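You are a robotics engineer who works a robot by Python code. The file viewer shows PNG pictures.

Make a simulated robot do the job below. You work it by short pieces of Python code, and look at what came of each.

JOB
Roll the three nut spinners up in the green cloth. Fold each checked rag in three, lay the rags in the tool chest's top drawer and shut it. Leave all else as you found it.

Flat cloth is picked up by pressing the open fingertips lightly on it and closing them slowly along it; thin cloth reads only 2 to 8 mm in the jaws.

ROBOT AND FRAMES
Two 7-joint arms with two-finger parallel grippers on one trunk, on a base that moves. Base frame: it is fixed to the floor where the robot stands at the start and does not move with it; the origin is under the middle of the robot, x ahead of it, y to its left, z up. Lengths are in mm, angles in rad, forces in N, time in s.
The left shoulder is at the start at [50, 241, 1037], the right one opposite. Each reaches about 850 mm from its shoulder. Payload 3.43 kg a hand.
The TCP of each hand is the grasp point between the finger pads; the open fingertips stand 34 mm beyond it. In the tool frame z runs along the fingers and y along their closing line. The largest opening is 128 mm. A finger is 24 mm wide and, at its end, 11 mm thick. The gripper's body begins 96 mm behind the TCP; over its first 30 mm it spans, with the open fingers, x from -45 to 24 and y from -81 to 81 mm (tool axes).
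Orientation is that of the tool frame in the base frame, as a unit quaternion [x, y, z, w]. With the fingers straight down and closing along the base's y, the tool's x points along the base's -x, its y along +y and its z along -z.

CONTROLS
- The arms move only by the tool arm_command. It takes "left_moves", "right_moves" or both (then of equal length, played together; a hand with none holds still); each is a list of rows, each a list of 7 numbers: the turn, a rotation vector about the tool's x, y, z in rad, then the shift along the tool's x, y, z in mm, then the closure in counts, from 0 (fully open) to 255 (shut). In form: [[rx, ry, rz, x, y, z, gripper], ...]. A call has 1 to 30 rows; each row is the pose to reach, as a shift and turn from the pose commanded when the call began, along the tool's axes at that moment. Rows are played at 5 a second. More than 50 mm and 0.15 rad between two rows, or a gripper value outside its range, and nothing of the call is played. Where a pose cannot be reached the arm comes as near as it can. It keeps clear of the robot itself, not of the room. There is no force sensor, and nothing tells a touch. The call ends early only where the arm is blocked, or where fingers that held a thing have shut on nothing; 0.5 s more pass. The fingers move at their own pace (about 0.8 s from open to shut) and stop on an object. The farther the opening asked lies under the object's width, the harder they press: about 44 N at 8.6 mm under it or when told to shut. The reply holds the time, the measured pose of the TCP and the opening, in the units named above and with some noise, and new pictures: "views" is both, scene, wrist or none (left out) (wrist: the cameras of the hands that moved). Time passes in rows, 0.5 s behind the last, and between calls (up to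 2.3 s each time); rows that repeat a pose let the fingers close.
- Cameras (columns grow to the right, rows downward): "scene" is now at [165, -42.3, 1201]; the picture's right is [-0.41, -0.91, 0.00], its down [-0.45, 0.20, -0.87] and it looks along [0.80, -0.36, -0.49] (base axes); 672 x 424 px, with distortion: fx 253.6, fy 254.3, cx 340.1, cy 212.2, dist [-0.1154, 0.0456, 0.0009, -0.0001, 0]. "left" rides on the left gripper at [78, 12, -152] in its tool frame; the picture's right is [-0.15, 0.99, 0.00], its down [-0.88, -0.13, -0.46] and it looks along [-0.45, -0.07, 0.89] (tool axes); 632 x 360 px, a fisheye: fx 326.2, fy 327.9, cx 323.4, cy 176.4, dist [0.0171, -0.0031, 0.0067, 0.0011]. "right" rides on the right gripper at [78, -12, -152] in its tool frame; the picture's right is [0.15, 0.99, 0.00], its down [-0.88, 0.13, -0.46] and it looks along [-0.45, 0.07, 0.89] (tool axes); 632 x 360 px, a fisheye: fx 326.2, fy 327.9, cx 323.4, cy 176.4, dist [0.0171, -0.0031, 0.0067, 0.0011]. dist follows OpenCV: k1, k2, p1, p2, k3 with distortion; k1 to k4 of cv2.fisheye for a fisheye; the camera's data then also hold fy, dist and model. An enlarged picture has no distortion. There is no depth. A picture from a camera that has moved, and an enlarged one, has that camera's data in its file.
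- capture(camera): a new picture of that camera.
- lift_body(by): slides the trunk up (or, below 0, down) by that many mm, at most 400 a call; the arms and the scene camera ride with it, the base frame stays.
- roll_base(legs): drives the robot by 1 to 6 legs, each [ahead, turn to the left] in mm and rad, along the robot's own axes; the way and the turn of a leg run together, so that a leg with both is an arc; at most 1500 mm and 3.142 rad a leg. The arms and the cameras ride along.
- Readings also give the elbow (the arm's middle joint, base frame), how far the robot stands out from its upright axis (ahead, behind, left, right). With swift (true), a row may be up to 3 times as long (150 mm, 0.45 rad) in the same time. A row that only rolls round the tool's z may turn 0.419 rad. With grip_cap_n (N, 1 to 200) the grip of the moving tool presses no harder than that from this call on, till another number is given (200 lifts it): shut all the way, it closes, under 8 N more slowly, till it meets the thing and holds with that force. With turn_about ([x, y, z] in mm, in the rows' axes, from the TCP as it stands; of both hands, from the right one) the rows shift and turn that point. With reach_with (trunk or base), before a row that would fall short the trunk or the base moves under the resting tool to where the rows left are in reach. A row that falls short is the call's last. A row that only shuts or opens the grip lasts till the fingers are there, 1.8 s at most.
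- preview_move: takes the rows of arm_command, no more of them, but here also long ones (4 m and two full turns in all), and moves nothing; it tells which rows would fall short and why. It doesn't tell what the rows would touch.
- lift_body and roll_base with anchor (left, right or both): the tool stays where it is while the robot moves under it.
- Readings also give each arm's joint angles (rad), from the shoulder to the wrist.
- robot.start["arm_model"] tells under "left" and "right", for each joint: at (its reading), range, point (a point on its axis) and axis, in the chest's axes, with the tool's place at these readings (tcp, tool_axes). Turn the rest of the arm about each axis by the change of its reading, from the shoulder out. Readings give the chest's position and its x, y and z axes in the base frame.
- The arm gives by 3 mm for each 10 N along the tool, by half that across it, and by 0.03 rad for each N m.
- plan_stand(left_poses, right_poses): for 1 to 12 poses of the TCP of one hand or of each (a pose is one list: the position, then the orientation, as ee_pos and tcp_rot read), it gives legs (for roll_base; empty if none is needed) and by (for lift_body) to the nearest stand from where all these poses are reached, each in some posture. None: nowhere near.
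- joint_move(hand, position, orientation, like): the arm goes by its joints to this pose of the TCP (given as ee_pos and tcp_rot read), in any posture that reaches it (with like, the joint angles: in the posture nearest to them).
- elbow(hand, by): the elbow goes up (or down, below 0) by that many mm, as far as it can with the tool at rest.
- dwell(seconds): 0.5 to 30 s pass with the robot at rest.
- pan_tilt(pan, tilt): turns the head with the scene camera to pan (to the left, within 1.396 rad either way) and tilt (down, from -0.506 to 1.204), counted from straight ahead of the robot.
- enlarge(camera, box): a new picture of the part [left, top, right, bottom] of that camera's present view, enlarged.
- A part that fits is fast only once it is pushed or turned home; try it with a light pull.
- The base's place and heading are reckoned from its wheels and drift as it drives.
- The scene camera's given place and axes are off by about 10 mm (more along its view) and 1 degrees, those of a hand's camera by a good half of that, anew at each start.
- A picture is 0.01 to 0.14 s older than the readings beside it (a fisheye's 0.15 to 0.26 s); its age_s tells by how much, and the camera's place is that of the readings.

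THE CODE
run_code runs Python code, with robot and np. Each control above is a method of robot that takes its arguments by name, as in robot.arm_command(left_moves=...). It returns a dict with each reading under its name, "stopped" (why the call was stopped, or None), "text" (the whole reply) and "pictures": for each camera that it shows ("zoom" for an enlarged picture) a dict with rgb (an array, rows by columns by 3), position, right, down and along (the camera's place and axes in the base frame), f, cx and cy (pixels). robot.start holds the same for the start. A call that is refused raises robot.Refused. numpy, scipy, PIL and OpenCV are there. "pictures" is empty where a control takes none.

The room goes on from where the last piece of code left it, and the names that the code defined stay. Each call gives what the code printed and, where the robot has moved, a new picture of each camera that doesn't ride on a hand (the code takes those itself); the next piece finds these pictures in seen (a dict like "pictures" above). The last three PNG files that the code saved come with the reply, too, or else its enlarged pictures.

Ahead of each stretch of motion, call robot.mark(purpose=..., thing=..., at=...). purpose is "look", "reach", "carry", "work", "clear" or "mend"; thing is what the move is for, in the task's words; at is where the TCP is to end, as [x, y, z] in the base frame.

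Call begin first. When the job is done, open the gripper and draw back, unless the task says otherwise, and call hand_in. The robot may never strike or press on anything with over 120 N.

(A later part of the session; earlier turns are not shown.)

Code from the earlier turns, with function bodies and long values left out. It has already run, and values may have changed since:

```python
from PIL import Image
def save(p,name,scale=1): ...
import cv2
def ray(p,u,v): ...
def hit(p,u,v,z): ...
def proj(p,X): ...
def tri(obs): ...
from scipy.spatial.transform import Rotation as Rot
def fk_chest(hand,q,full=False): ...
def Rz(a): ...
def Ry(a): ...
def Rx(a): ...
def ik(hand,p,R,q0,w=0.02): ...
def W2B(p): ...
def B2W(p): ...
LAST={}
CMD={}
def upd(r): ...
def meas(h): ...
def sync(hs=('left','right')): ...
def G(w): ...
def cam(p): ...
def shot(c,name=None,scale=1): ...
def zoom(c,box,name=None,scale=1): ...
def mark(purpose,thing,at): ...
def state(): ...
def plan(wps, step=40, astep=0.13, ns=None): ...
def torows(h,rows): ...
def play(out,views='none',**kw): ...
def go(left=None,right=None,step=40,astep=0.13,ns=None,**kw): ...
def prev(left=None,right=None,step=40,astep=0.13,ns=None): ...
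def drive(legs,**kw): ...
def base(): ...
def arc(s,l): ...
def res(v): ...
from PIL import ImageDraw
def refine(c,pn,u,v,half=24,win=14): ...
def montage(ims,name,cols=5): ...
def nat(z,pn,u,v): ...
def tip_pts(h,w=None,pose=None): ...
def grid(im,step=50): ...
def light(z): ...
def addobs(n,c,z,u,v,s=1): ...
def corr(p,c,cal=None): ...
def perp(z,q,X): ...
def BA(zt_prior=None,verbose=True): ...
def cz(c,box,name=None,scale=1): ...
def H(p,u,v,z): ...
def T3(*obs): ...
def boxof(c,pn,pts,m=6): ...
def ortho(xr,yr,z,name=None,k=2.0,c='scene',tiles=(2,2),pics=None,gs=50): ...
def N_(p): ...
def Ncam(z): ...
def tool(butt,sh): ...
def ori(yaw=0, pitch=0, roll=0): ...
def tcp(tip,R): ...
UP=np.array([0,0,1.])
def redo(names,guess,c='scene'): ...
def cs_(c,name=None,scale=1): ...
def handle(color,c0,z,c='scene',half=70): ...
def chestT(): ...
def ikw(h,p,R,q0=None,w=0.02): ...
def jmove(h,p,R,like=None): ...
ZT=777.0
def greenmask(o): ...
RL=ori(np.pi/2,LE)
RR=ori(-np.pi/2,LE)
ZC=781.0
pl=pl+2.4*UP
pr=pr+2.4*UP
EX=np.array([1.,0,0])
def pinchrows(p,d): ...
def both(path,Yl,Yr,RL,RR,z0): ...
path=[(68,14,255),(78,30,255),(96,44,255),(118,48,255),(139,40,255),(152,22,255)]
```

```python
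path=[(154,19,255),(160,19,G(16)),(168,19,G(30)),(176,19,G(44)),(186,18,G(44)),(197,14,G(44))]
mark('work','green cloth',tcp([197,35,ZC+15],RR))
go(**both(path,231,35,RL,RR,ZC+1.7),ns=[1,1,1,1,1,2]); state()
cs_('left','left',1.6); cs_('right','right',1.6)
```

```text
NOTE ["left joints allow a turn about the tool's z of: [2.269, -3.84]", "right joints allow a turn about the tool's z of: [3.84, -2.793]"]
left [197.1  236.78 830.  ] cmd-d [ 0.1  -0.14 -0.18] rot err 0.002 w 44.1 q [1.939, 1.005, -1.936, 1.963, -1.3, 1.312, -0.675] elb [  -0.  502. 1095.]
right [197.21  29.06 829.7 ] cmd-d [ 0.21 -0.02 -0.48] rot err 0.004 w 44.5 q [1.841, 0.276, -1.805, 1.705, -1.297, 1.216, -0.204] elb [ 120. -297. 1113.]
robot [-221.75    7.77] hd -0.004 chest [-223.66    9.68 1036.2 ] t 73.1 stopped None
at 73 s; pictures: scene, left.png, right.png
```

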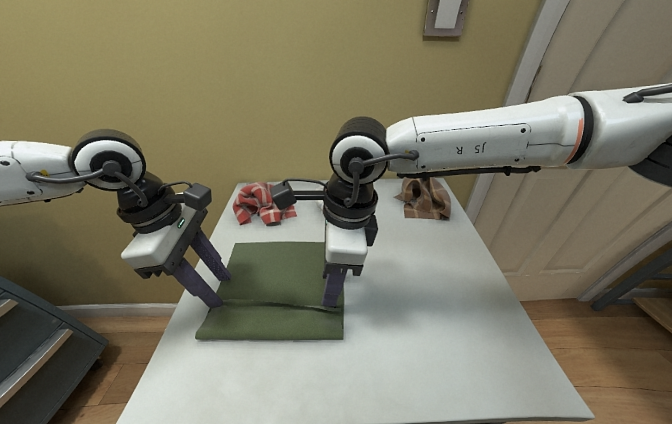

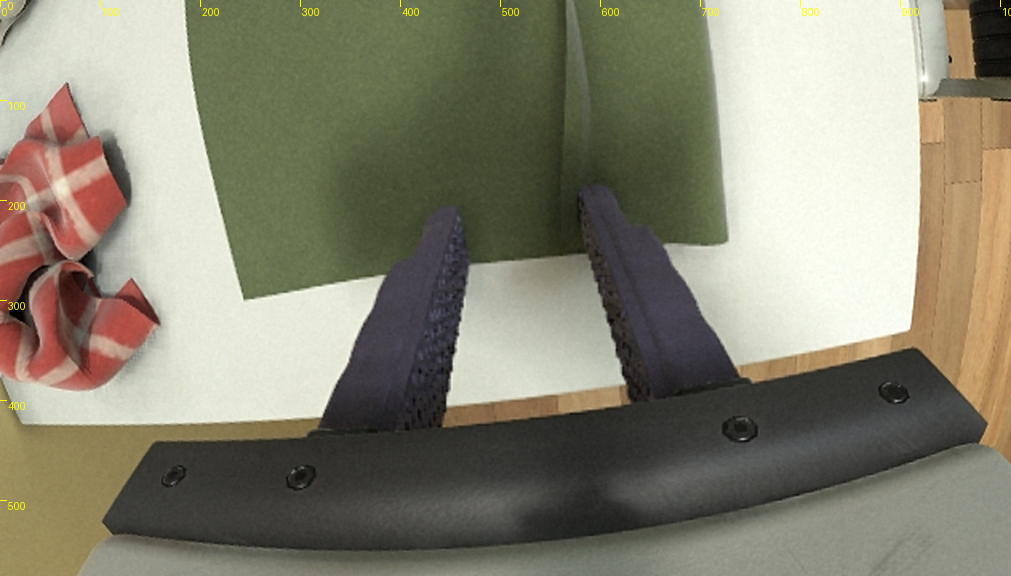

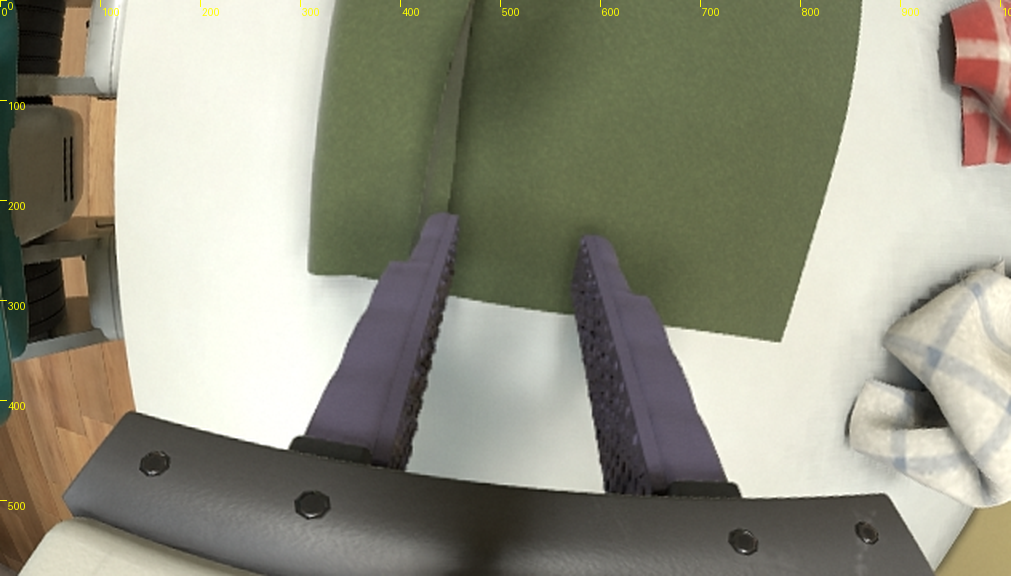

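```python
Za=cz('scene',[185,270,355,350],'a',1.5); Zb=cz('left',[320,0,480,170],'b',1.2); Zc=cz('right',[170,0,330,190],'c',1.2)
```

```text
at 73 s; pictures: a.png, b.png, c.png
```

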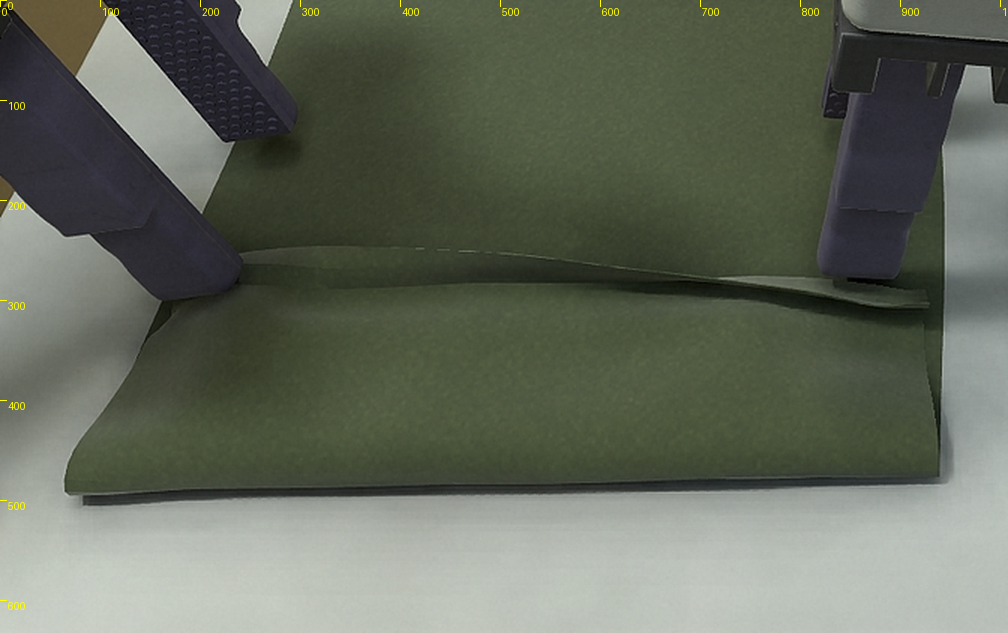

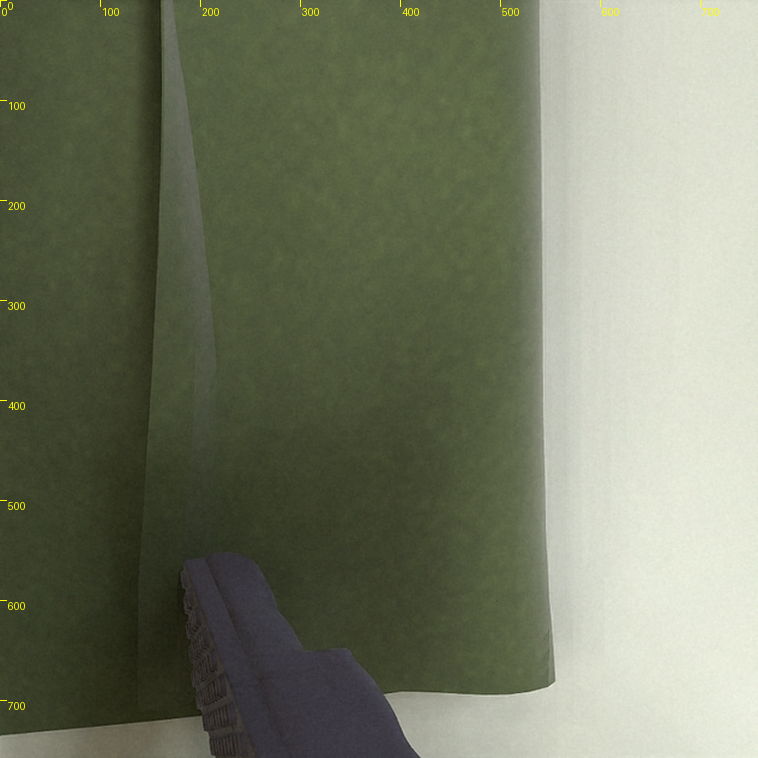

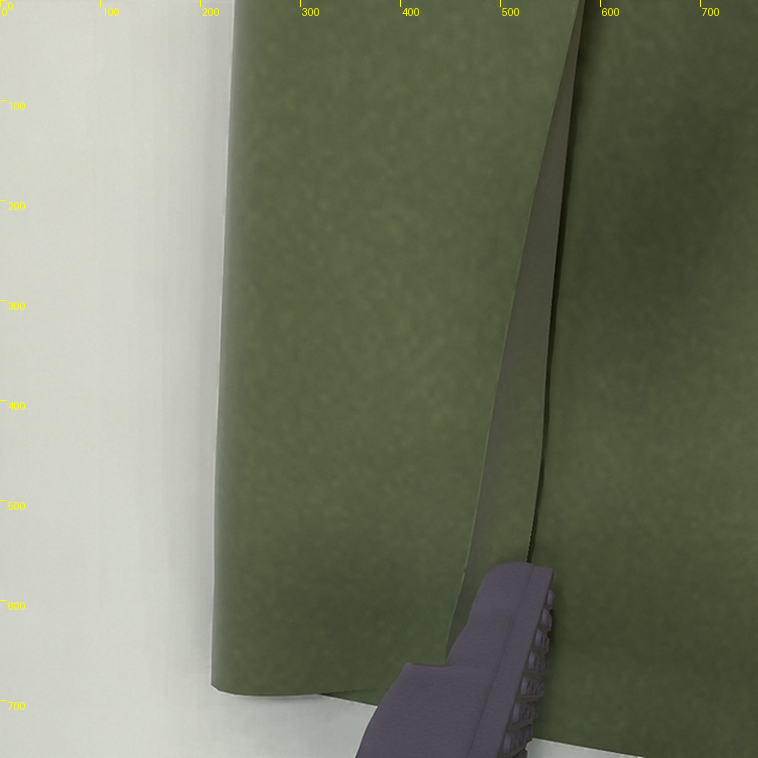

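```python
Lp=cs_('left',None,1.6)
print('table left edge',H(Lp,912,329,779.5),H(Lp,500,402,779.5),H(Lp,100,424,779.5))
SIDE=ori(np.pi/2,-np.pi/2); print(SIDE)
ps=np.array([141,250,850.])
wl=[(CMD['left'][0]+np.array([0,4,22]),None),(ps,SIDE,G(66))]
wr=[(CMD['right'][0]+np.array([0,-4,22]),None),(np.array([250,-110,890.]),ori(-np.pi/2*0.75,-0.05),G(44))]
r=prev(left=wl,right=wr,step=[12,30])
if 'every row' in r['text']:
    mark('reach','green cloth with the nut spinners',ps)
    go(left=wl,right=wr,step=[12,30]); state()
    Za=cz('scene',[185,235,355,350],'a',1.5); L12=cs_('left','left',1.6)
```

```text
table left edge [  3.85 312.54 779.5 ] [221.19 313.92 779.5 ] [481.85 313.31 779.5 ]
[[-0. -1. -0.]
 [-0.  0. -1.]
 [ 1.  0. -0.]]
13 rows: every row is in reach
NOTE ["left joints allow a turn about the tool's z of: [0.873, -5.236]", "right joints allow a turn about the tool's z of: [4.189, -2.094]"]
left [141.42 250.06 849.6 ] cmd-d [ 0.42  0.06 -0.4 ] rot err 0.006 w 66.9 q [1.321, 1.386, -1.904, 1.682, 0.065, 1.29, -2.171] elb [-101.  552. 1012.]
right [ 249.84 -109.82  889.7 ] cmd-d [-0.16  0.18 -0.3 ] rot err 0.005 w 44.5 q [1.911, 0.531, -1.756, 1.616, -1.244, 1.517, -0.908] elb [  88. -372. 1126.]
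robot [-221.75    7.77] hd -0.004 chest [-223.57    9.79 1037.3 ] t 76.5 stopped None
at 77 s; pictures: scene, a.png, left.png
```

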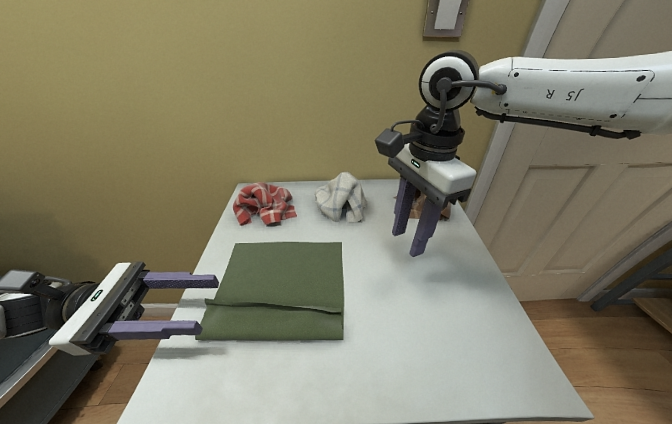

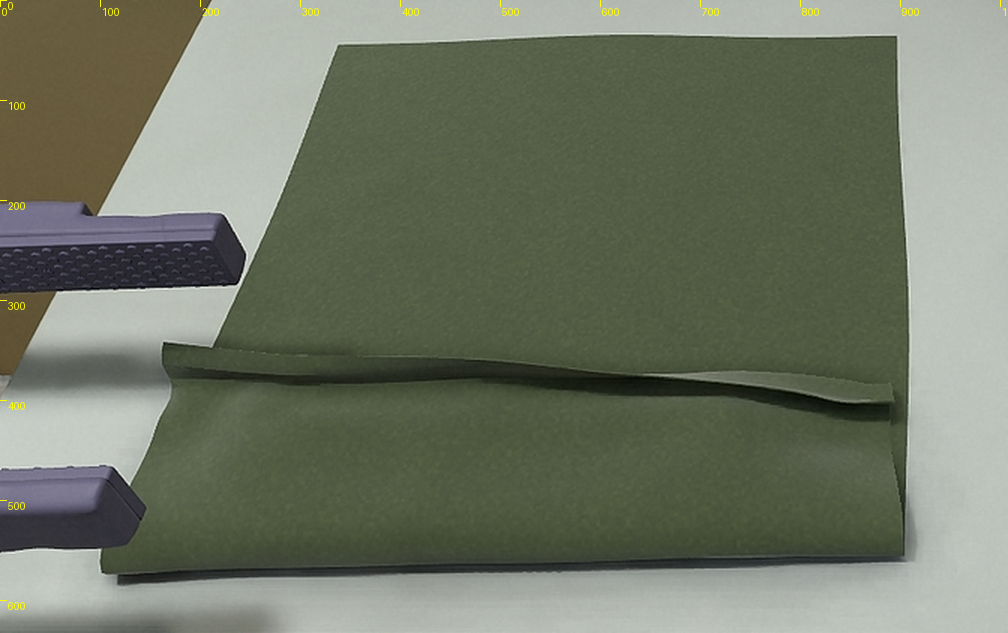

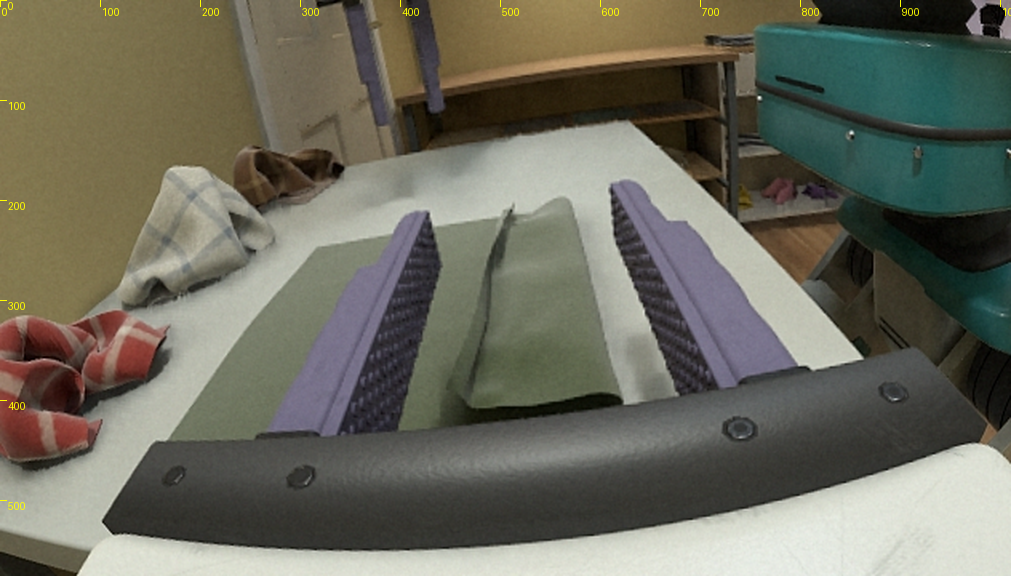

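```python
Zh=cz('scene',[40,245,230,365],None,1.6)
im=Image.fromarray(Zh['rgb']).resize((int(672*1.6),int(Zh['rgb'].shape[0]*1.6)),Image.LANCZOS); dr=ImageDraw.Draw(im)
p,R=meas('left'); w=LAST['left_gripper_width']
def dot(P3,col='red'):
    q=(proj(Zh,P3)[0]+.5)*1.6; dr.ellipse([q[0]-2,q[1]-2,q[0]+2,q[1]+2],outline=col)
for s in(-1,1):
    for zz in(34,4,-26,-56,-86,-96):
        for x in(12,-12): dot(p+R@np.array([x,s*w/2,zz]))
        for t in (10,20,30): dot(p+R@np.array([12,s*(w/2+t),zz]),'yellow')
    for x in(24,-45): dot(p+R@np.array([x,s*81,-96]),'cyan')
im.save('a.png')
print(T3((Za,163,343),(L12,450,385)),T3((Za,172,385),(L12,470,408)),T3((Za,102,572),(L12,622,402)))
```

```text
(array([176.84, 249.27, 807.53]), [0.7, 0.7]) (array([171.15, 248.46, 794.23]), [0.4, 0.4]) (array([114.54, 249.16, 788.26]), [0.2, 0.2])
at 77 s; pictures: a.png
```

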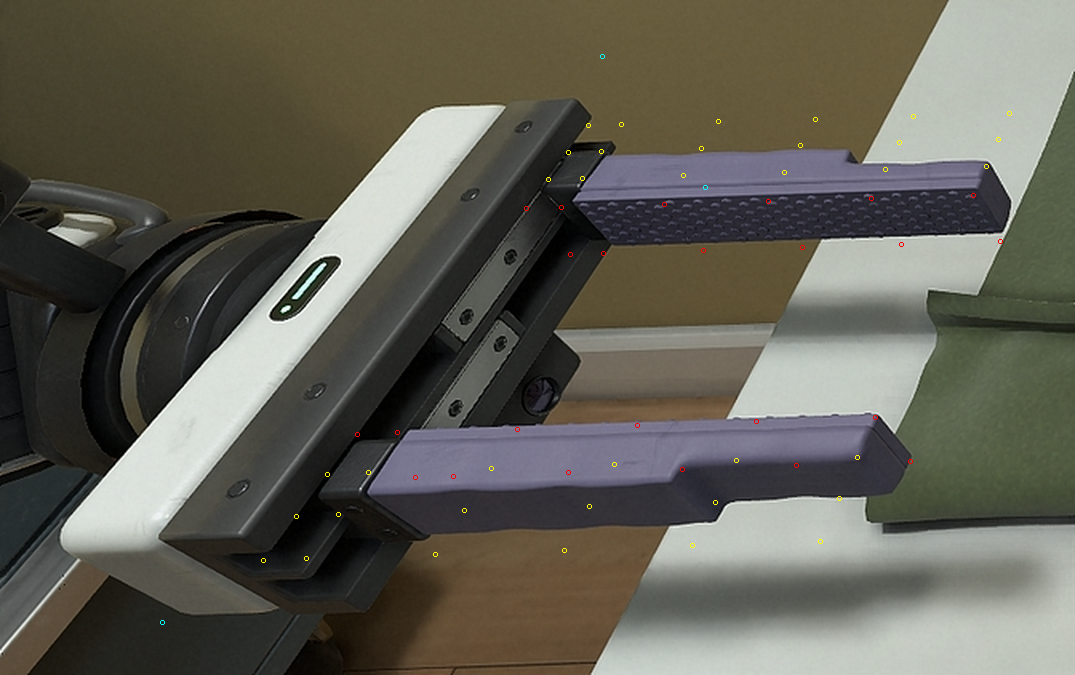

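```python
pg=np.array([135.5,224,794.8]); pg2=np.array([139,224,794.8])
wl=[(np.array([136,225,826]),SIDE,G(60)),(pg+8*UP,None),(pg,None),(pg+1.7*EX,None,G(55)),(pg2,None,255),(None,None,255)]
mark('reach','green cloth with the nut spinners',pg2)
go(left=wl,ns=[2,2,2,1,1,1],grip_cap_n=200); state()
Za=cz('scene',[150,255,355,370],'a',1.5); L12=cs_('left','left',1.6)
```

```text
NOTE ["left joints allow a turn about the tool's z of: [0.698, -5.411]"]
left [138.54 223.71 794.7 ] cmd-d [-0.46 -0.29 -0.1 ] rot err 0.025 w 46.7 q [1.178, 1.29, -1.911, 1.653, 0.119, 1.204, -2.337] elb [-79. 544. 991.]
right [ 249.72 -109.63  889.9 ] cmd-d [-0.28  0.37 -0.1 ] rot err 0.005 w 44.5 q [1.911, 0.531, -1.756, 1.616, -1.244, 1.517, -0.908] elb [  88. -372. 1126.]
robot [-221.75    7.77] hd -0.004 chest [-223.67    9.78 1037.3 ] t 79.9 stopped None
at 80 s; pictures: scene, a.png, left.png
```

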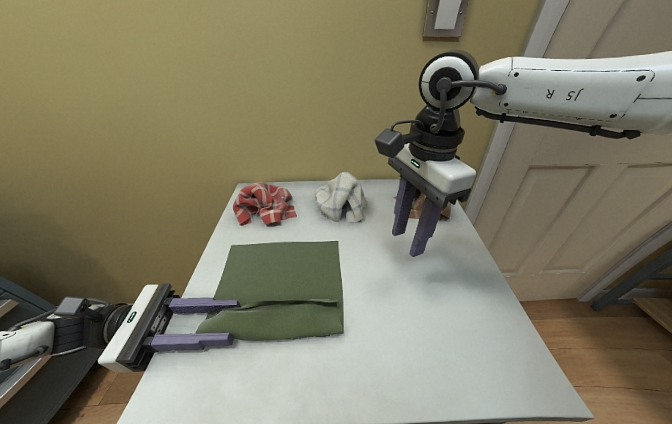

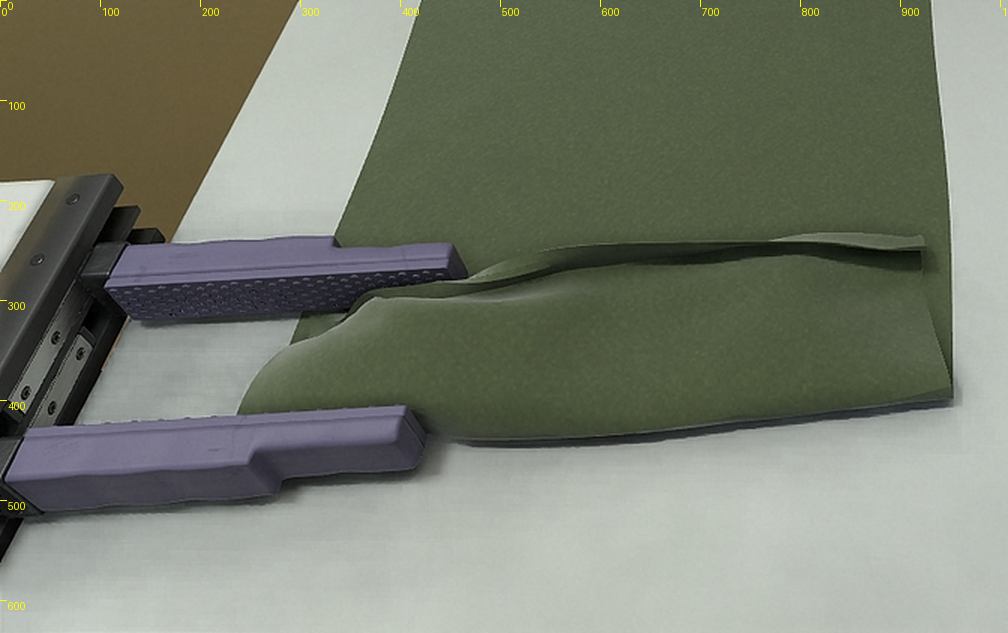

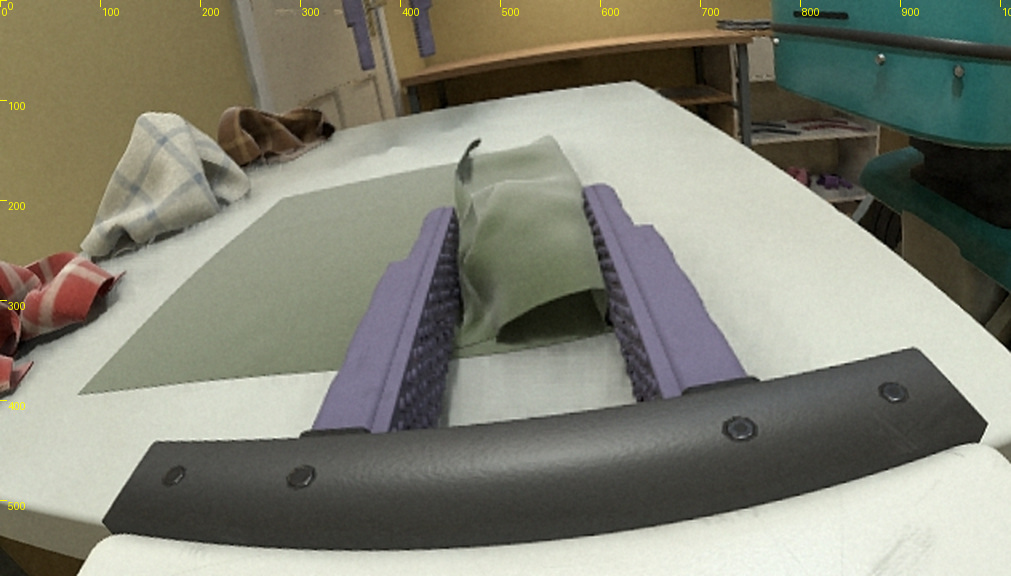

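```python
def rerr(h): return Rot.from_matrix(meas(h)[1]@CMD[h][1].T).as_rotvec()
print(rerr('left')*1000)
mark('work','green cloth with the nut spinners',[290,224,796])
go(left=[(pg2+np.array([0,2,8]),None),(pg2+np.array([1,4,22]),Ry(0.25)@SIDE)],ns=[2,2]); state(); print(rerr('left')*1000)
Za=cz('scene',[150,255,355,370],'a',1.5); L12=cs_('left','left',1.6)
```

```text
[-1.27 -2.9  24.98]
NOTE ["left joints allow a turn about the tool's z of: [1.047, -5.236]"]
left [139.26 227.41 817.1 ] cmd-d [-0.74 -0.59  0.3 ] rot err 0.009 w 46.7 q [1.276, 1.319, -1.95, 1.682, 0.098, 1.222, -2.025] elb [ -84.  546. 1002.]
right [ 249.72 -109.63  889.8 ] cmd-d [-0.28  0.37 -0.2 ] rot err 0.005 w 44.5 q [1.911, 0.531, -1.756, 1.616, -1.243, 1.518, -0.908] elb [  88. -372. 1126.]
robot [-221.75    7.77] hd -0.004 chest [-223.67    9.78 1036.6 ] t 82.0 stopped None
[ 1.79 -8.57  1.36]
at 82 s; pictures: scene, a.png, left.png
```

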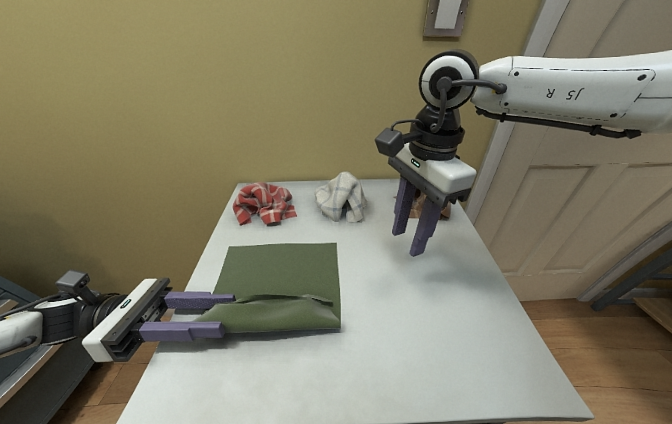

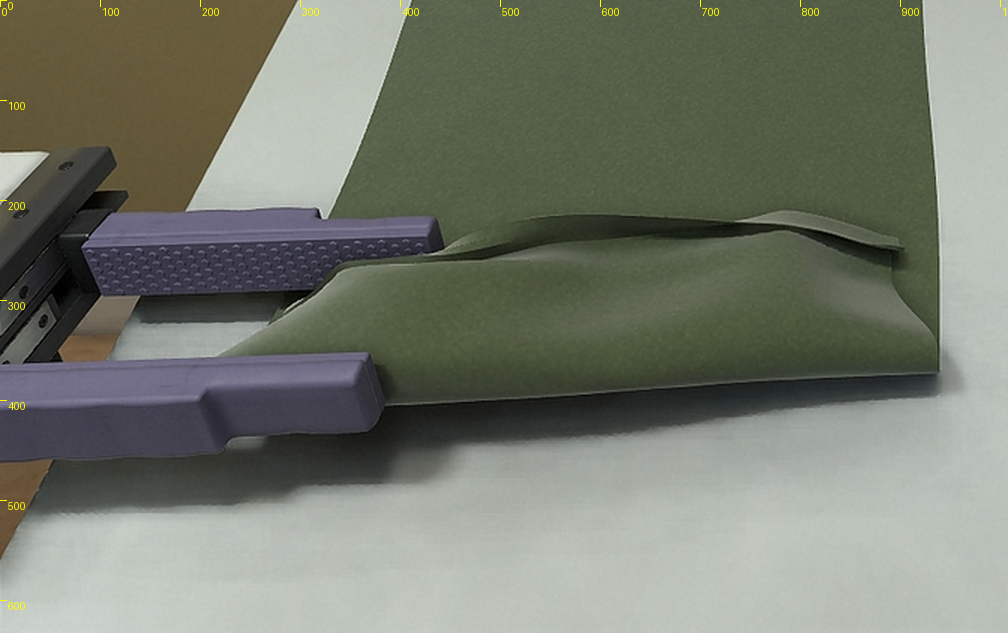

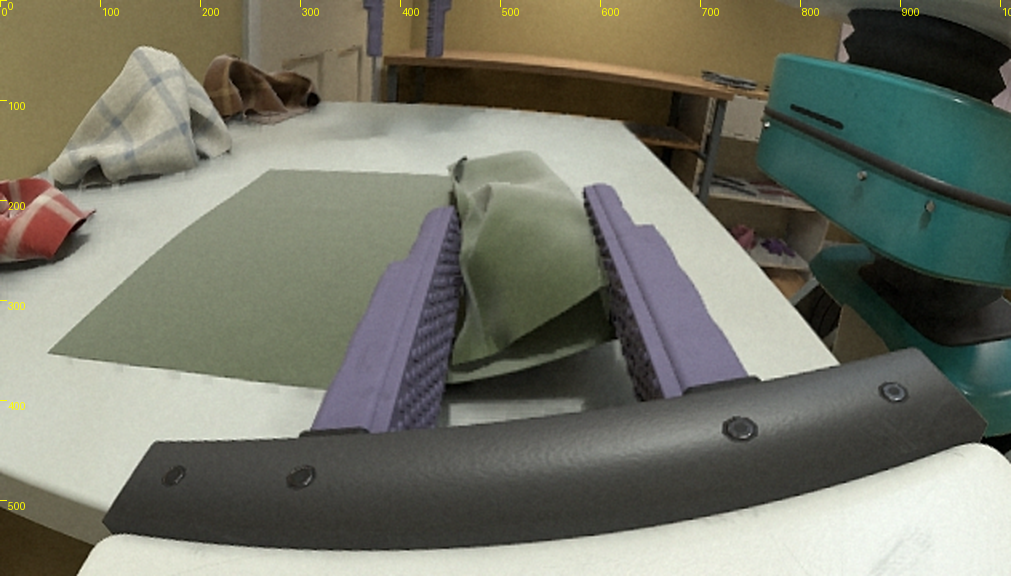

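```python
wl=[([141,228,852],Ry(1.1)@SIDE),([140,228,900],Ry(2.1)@SIDE),([138,228,960],Ry(np.pi)@SIDE)]
w2=[([165,228,940],None),([225,228,880],None),([280,228,820],None),([292,228,795],None)]
r=prev(left=wl+w2,astep=0.145)
if 'every row' in r['text']:
    go(left=wl,astep=0.145); state(); print(rerr('left')*1000)
    L12=cs_('left','left',1.6); cs_('right','right',1.6)
```

```text
29 rows: every row is in reach
NOTE ["left joints allow a turn about the tool's z of: [4.189, -1.745]"]
left [138.21 227.9  959.8 ] cmd-d [ 0.21 -0.1  -0.2 ] rot err 0.004 w 45.2 q [1.688, 1.517, -1.946, 1.908, 0.024, 1.183, 1.3] elb [-137.  560. 1034.]
right [ 249.83 -109.72  889.7 ] cmd-d [-0.17  0.28 -0.3 ] rot err 0.005 w 44.5 q [1.911, 0.531, -1.756, 1.618, -1.244, 1.517, -0.908] elb [  88. -372. 1126.]
robot [-221.75    7.77] hd -0.004 chest [-223.57    9.79 1037.4 ] t 87.3 stopped None
[-2.68 -2.97 -0.52]
at 88 s; pictures: scene, left.png, right.png
```

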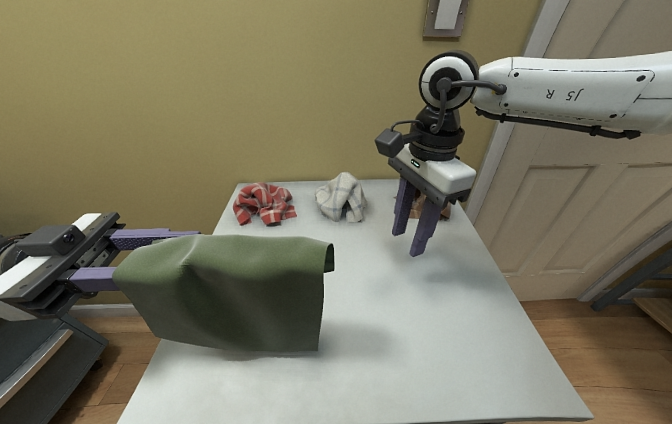

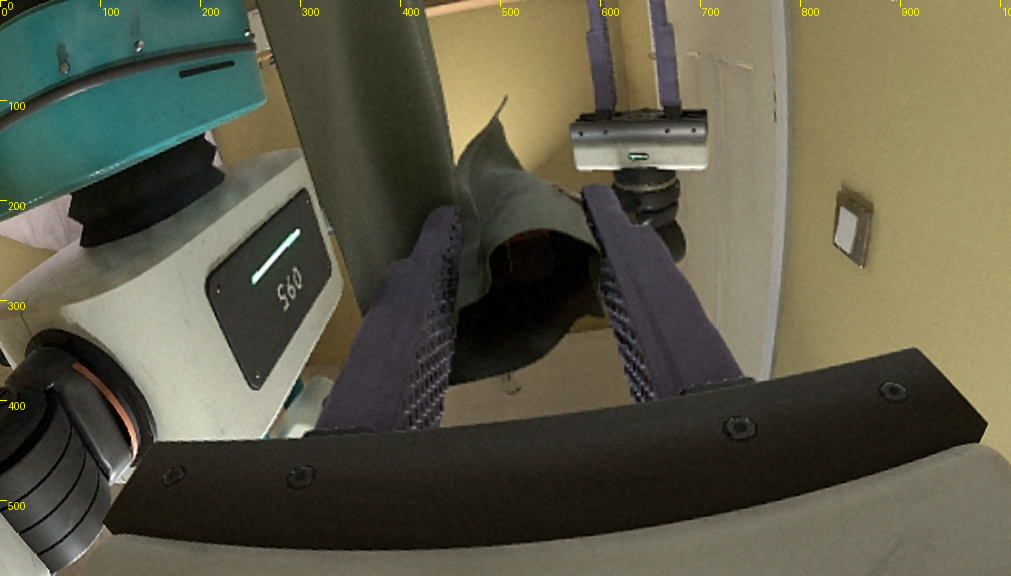

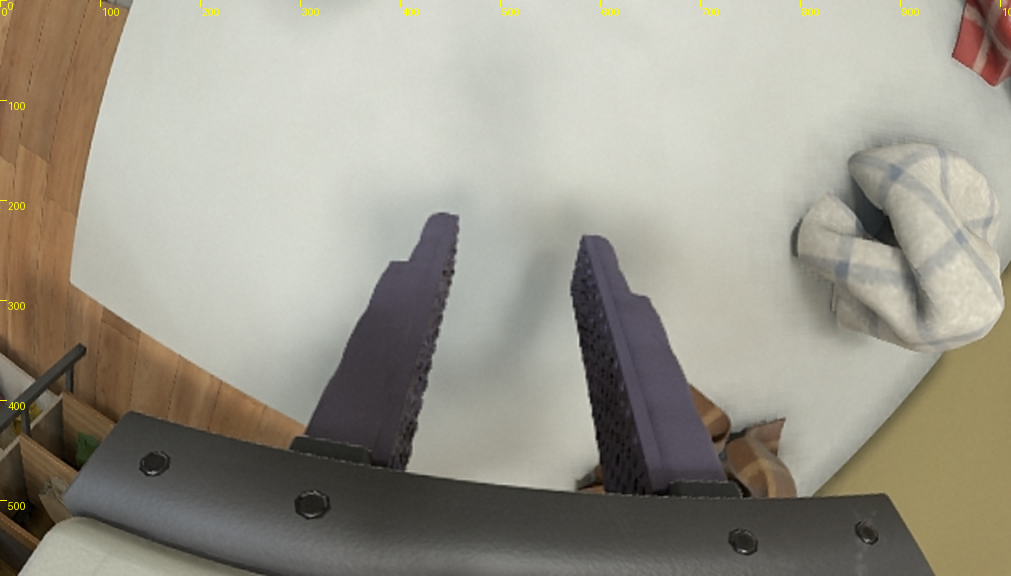

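```python
w2=[([150,228,935],None),([215,228,880],None),([272,228,826],None),([290,227.5,802],None),([292,227.5,795.3],None)]
go(left=w2,step=[20,28,28,14,4]); state(); print(rerr('left')*1000)
L12=cs_('left','left',1.6); Za=cz('scene',[150,215,355,345],'a',1.5)
```

```text
NOTE ["left joints allow a turn about the tool's z of: [4.189, -2.094]"]
left [291.33 227.02 793.9 ] cmd-d [-0.67 -0.48 -1.4 ] rot err 0.002 w 45.2 q [1.264, 0.812, -1.957, 0.913, 0.265, 1.506, 0.962] elb [ 41. 463. 962.]
right [ 249.35 -109.97  887.6 ] cmd-d [-0.65  0.03 -2.4 ] rot err 0.006 w 44.5 q [1.902, 0.532, -1.751, 1.618, -1.251, 1.52, -0.906] elb [  89. -372. 1124.]
robot [-221.75    7.77] hd -0.004 chest [-223.57    9.79 1037.2 ] t 91.4 stopped None
[0.   0.   2.31]
at 92 s; pictures: scene, left.png, a.png
```

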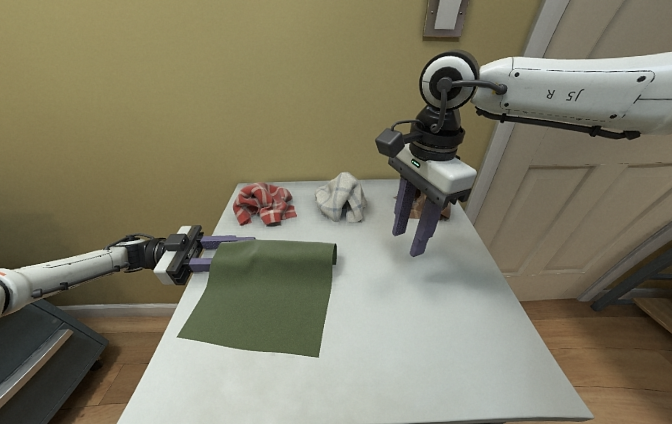

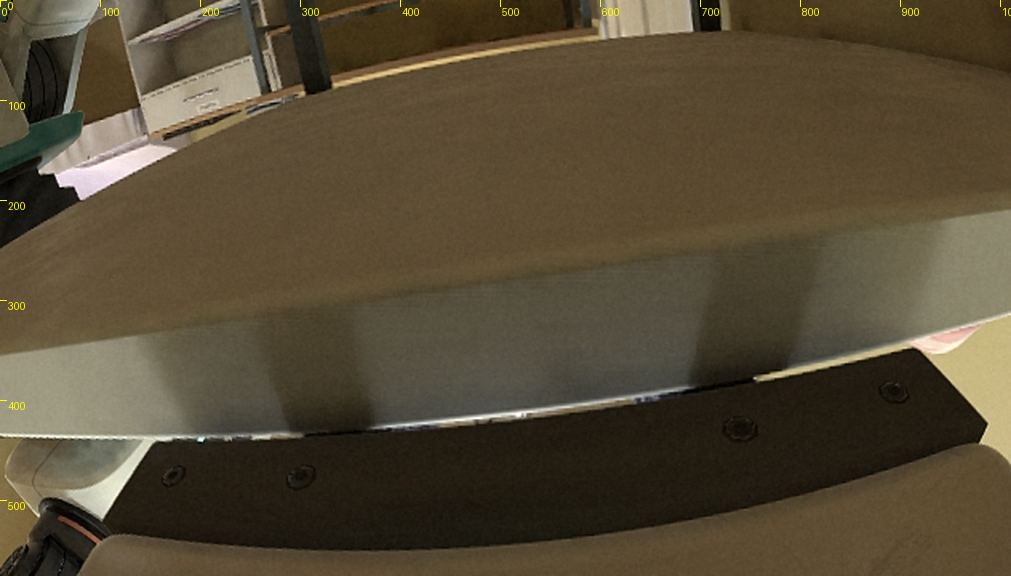

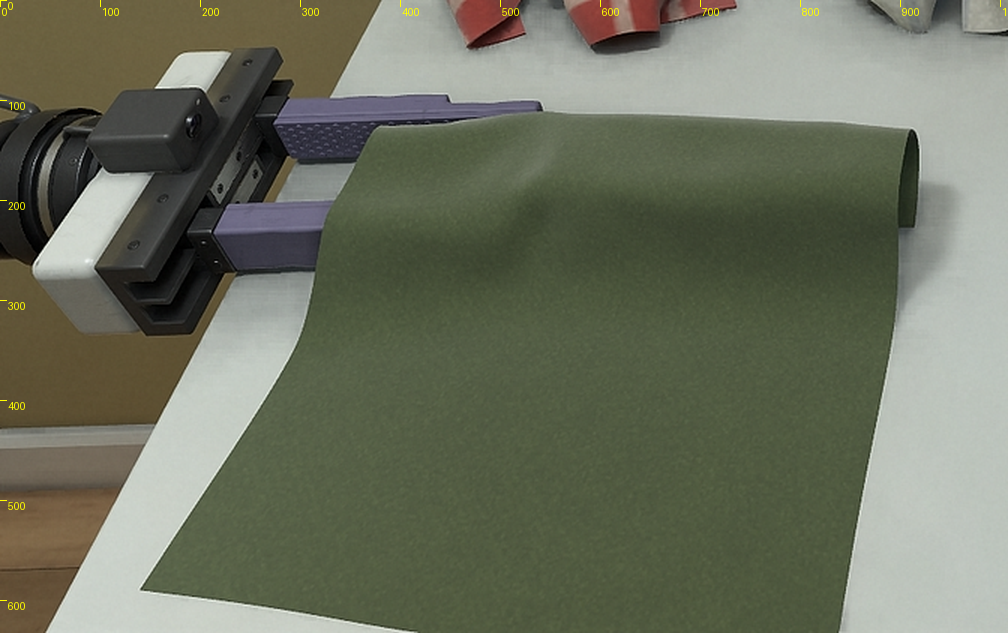

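```python
R180=Ry(np.pi)@SIDE
mark('clear','green cloth with the nut spinners',[290,270,845])
wl=[([292,227.5,795.3],None,G(53)),([292,227.5,795.3],None,G(53)),([292,245,795.5],None),([292,296,797],None),([291,300,822],Ry(np.pi-0.35)@SIDE),([290,290,842],Ry(np.pi/2)@SIDE,G(58)),([288,258,846],SIDE,G(62))]
go(left=wl,ns=[1,1,2,3,3,None,None],astep=0.148); state()
L12=cs_('left','left',1.6); Za=cz('scene',[170,215,355,365],'a',1.5)
```

```text
NOTE ["left joints allow a turn about the tool's z of: [1.222, -5.236]"]
left [287.88 258.03 845.9 ] cmd-d [-0.12  0.03 -0.1 ] rot err 0.001 w 62.3 q [1.105, 0.939, -1.435, 0.991, -0.08, 1.522, -1.922] elb [  6. 489. 951.]
right [ 249.46 -110.06  890.1 ] cmd-d [-0.54 -0.06  0.1 ] rot err 0.005 w 44.5 q [1.906, 0.532, -1.749, 1.618, -1.25, 1.522, -0.906] elb [  88. -372. 1125.]
robot [-221.75    7.77] hd -0.004 chest [-223.67    9.78 1037.5 ] t 103.8 stopped None
at 104 s; pictures: scene, left.png, a.png
```

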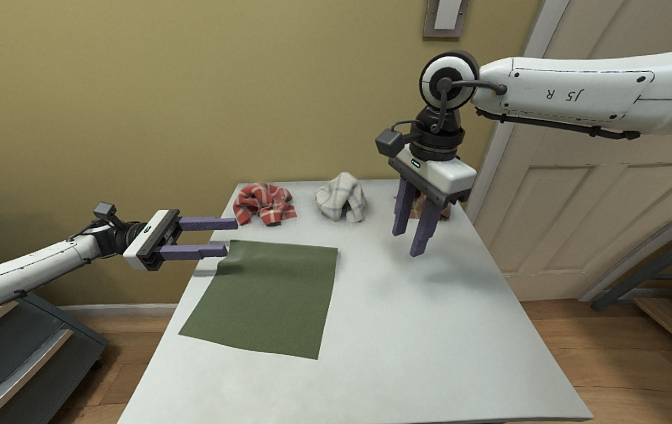

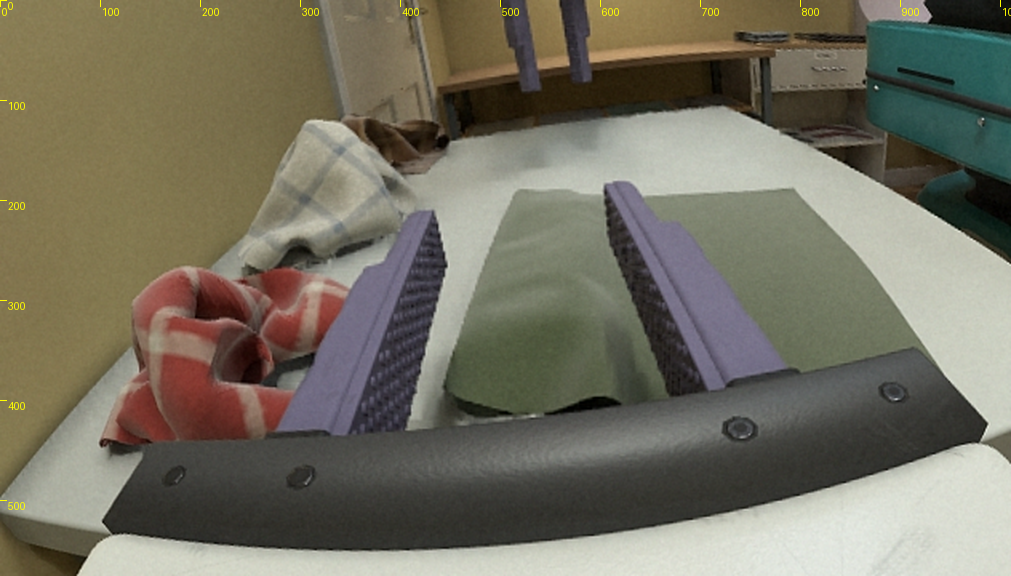

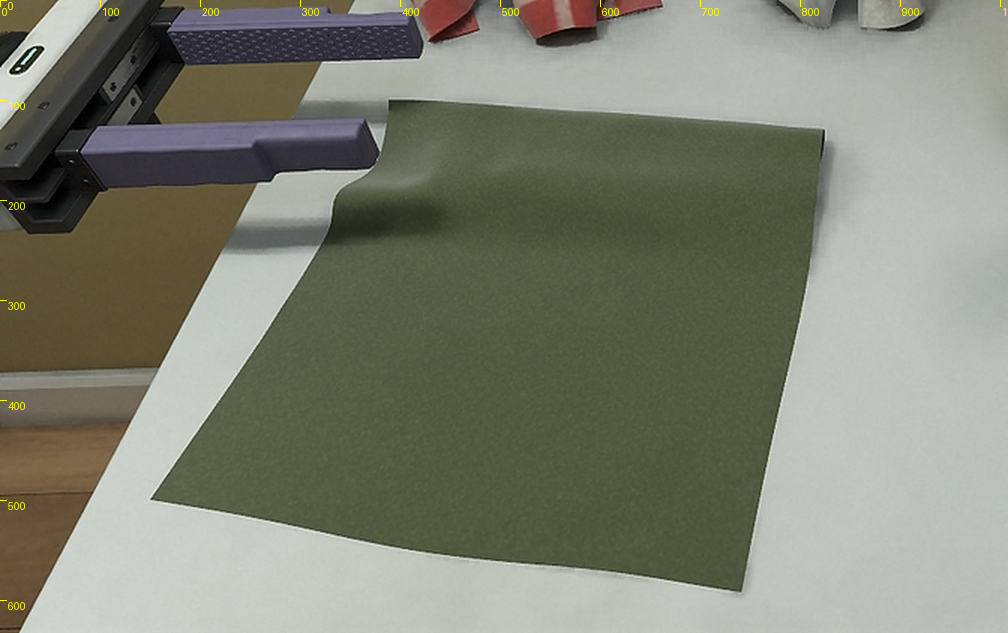

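```python
ZT=779.5
print('far L',T3((Za,389,100),(L12,445,387)),'far R',T3((Za,826,129),(L12,515,190)),'tail R',T3((Za,742,592),(L12,795,189)),H(Za,150,499,781))
o=ortho((60,360),(-10,330),795,'a',3,gs=20)
Zb=cz('left',[250,90,450,275],'b',1.5)
```

```text
far L (array([327.18, 251.43, 798.8 ]), [1.1, 1.1]) far R (array([300.76,  15.5 , 795.64]), [0.7, 0.7]) tail R (array([ 84.58,  52.44, 781.32]), [0.7, 0.7]) [126.86 288.02 781.  ]
at 104 s; pictures: a.png, b.png
```

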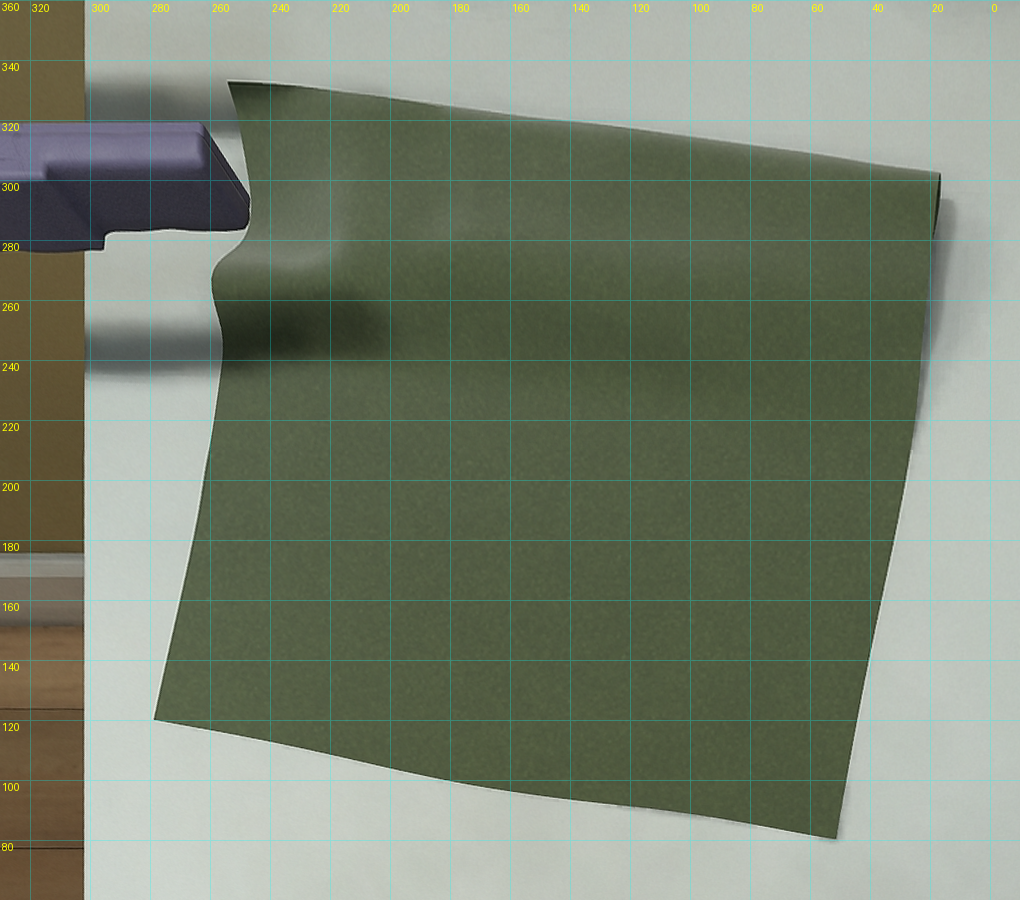

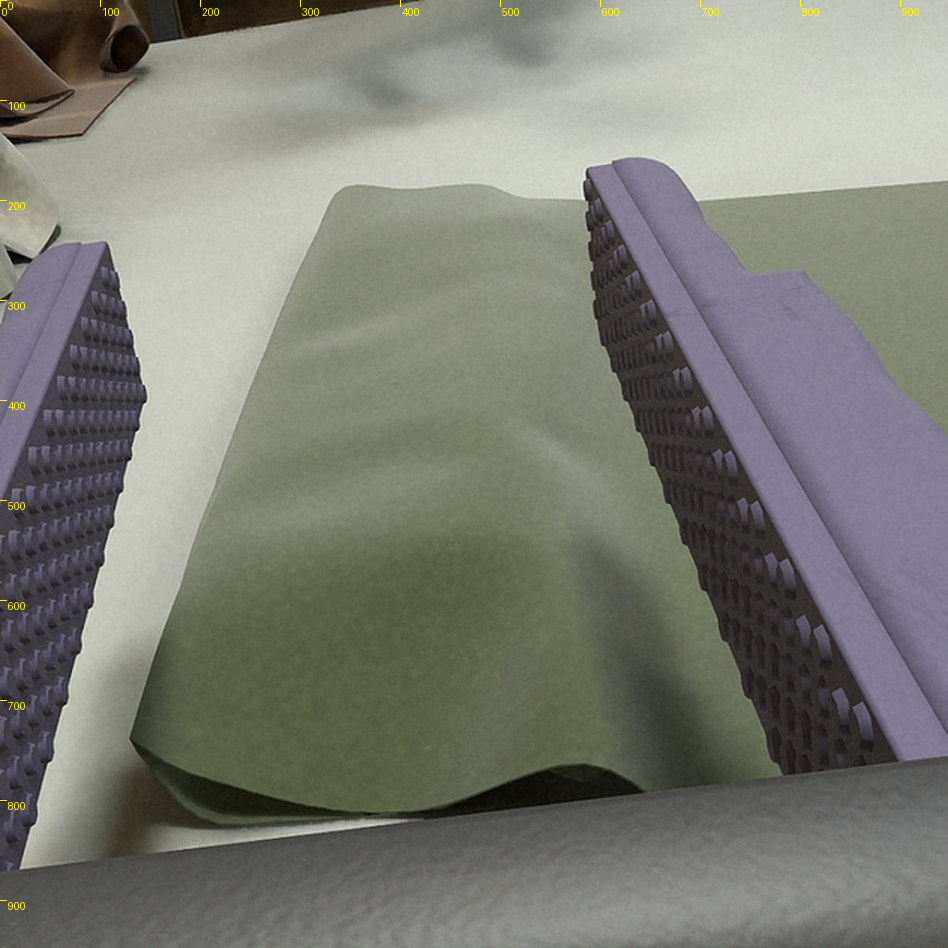

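```python
for uv in((245,540),(545,505),(300,345),(480,290),(520,420),(205,520),(270,350),(335,195)): print(uv,H(Zb,*uv,798))
def enh(p,name,s=1.5,clip=4):
    g=cv2.cvtColor(p['rgb'],cv2.COLOR_RGB2GRAY); g=cv2.GaussianBlur(g,(0,0),2.5); g=cv2.createCLAHE(clip,(3,3)).apply(g)
    im=Image.fromarray(g).convert('RGB'); im=im.resize((int(im.width*s),int(im.height*s))); grid(im,100).save(name+'.png')
enh(Zb,'b'); o=ortho((220,350),(0,280),798,None,4)
g=cv2.GaussianBlur(o[...,1].astype(np.float32),(0,0),4); m=greenmask(o); lo,hi=np.percentile(g[m],[3,99]); im=Image.fromarray(np.clip((g-lo)/(hi-lo)*255,0,255).astype(np.uint8)).convert('RGB')
dr=ImageDraw.Draw(im)
for x in range(220,351,10): dr.text((2,(350-x)*4-5),str(x),fill='red'); dr.line([24,(350-x)*4,34,(350-x)*4],fill='red')
for y in range(0,281,20): dr.text(((280-y)*4,2),str(y),fill='red')
im.save('a.png')
```

```text
(245, 540) [313.98 204.25 798.  ]
(545, 505) [265.09 205.89 798.  ]
(300, 345) [306.53 128.67 798.  ]
(480, 290) [267.29 113.03 798.  ]
(520, 420) [265.69 175.71 798.  ]
(205, 520) [321.3 196.  798. ]
(270, 350) [312.88 129.03 798.  ]
(335, 195) [299.14  32.77 798.  ]
at 104 s; pictures: b.png, a.png
```

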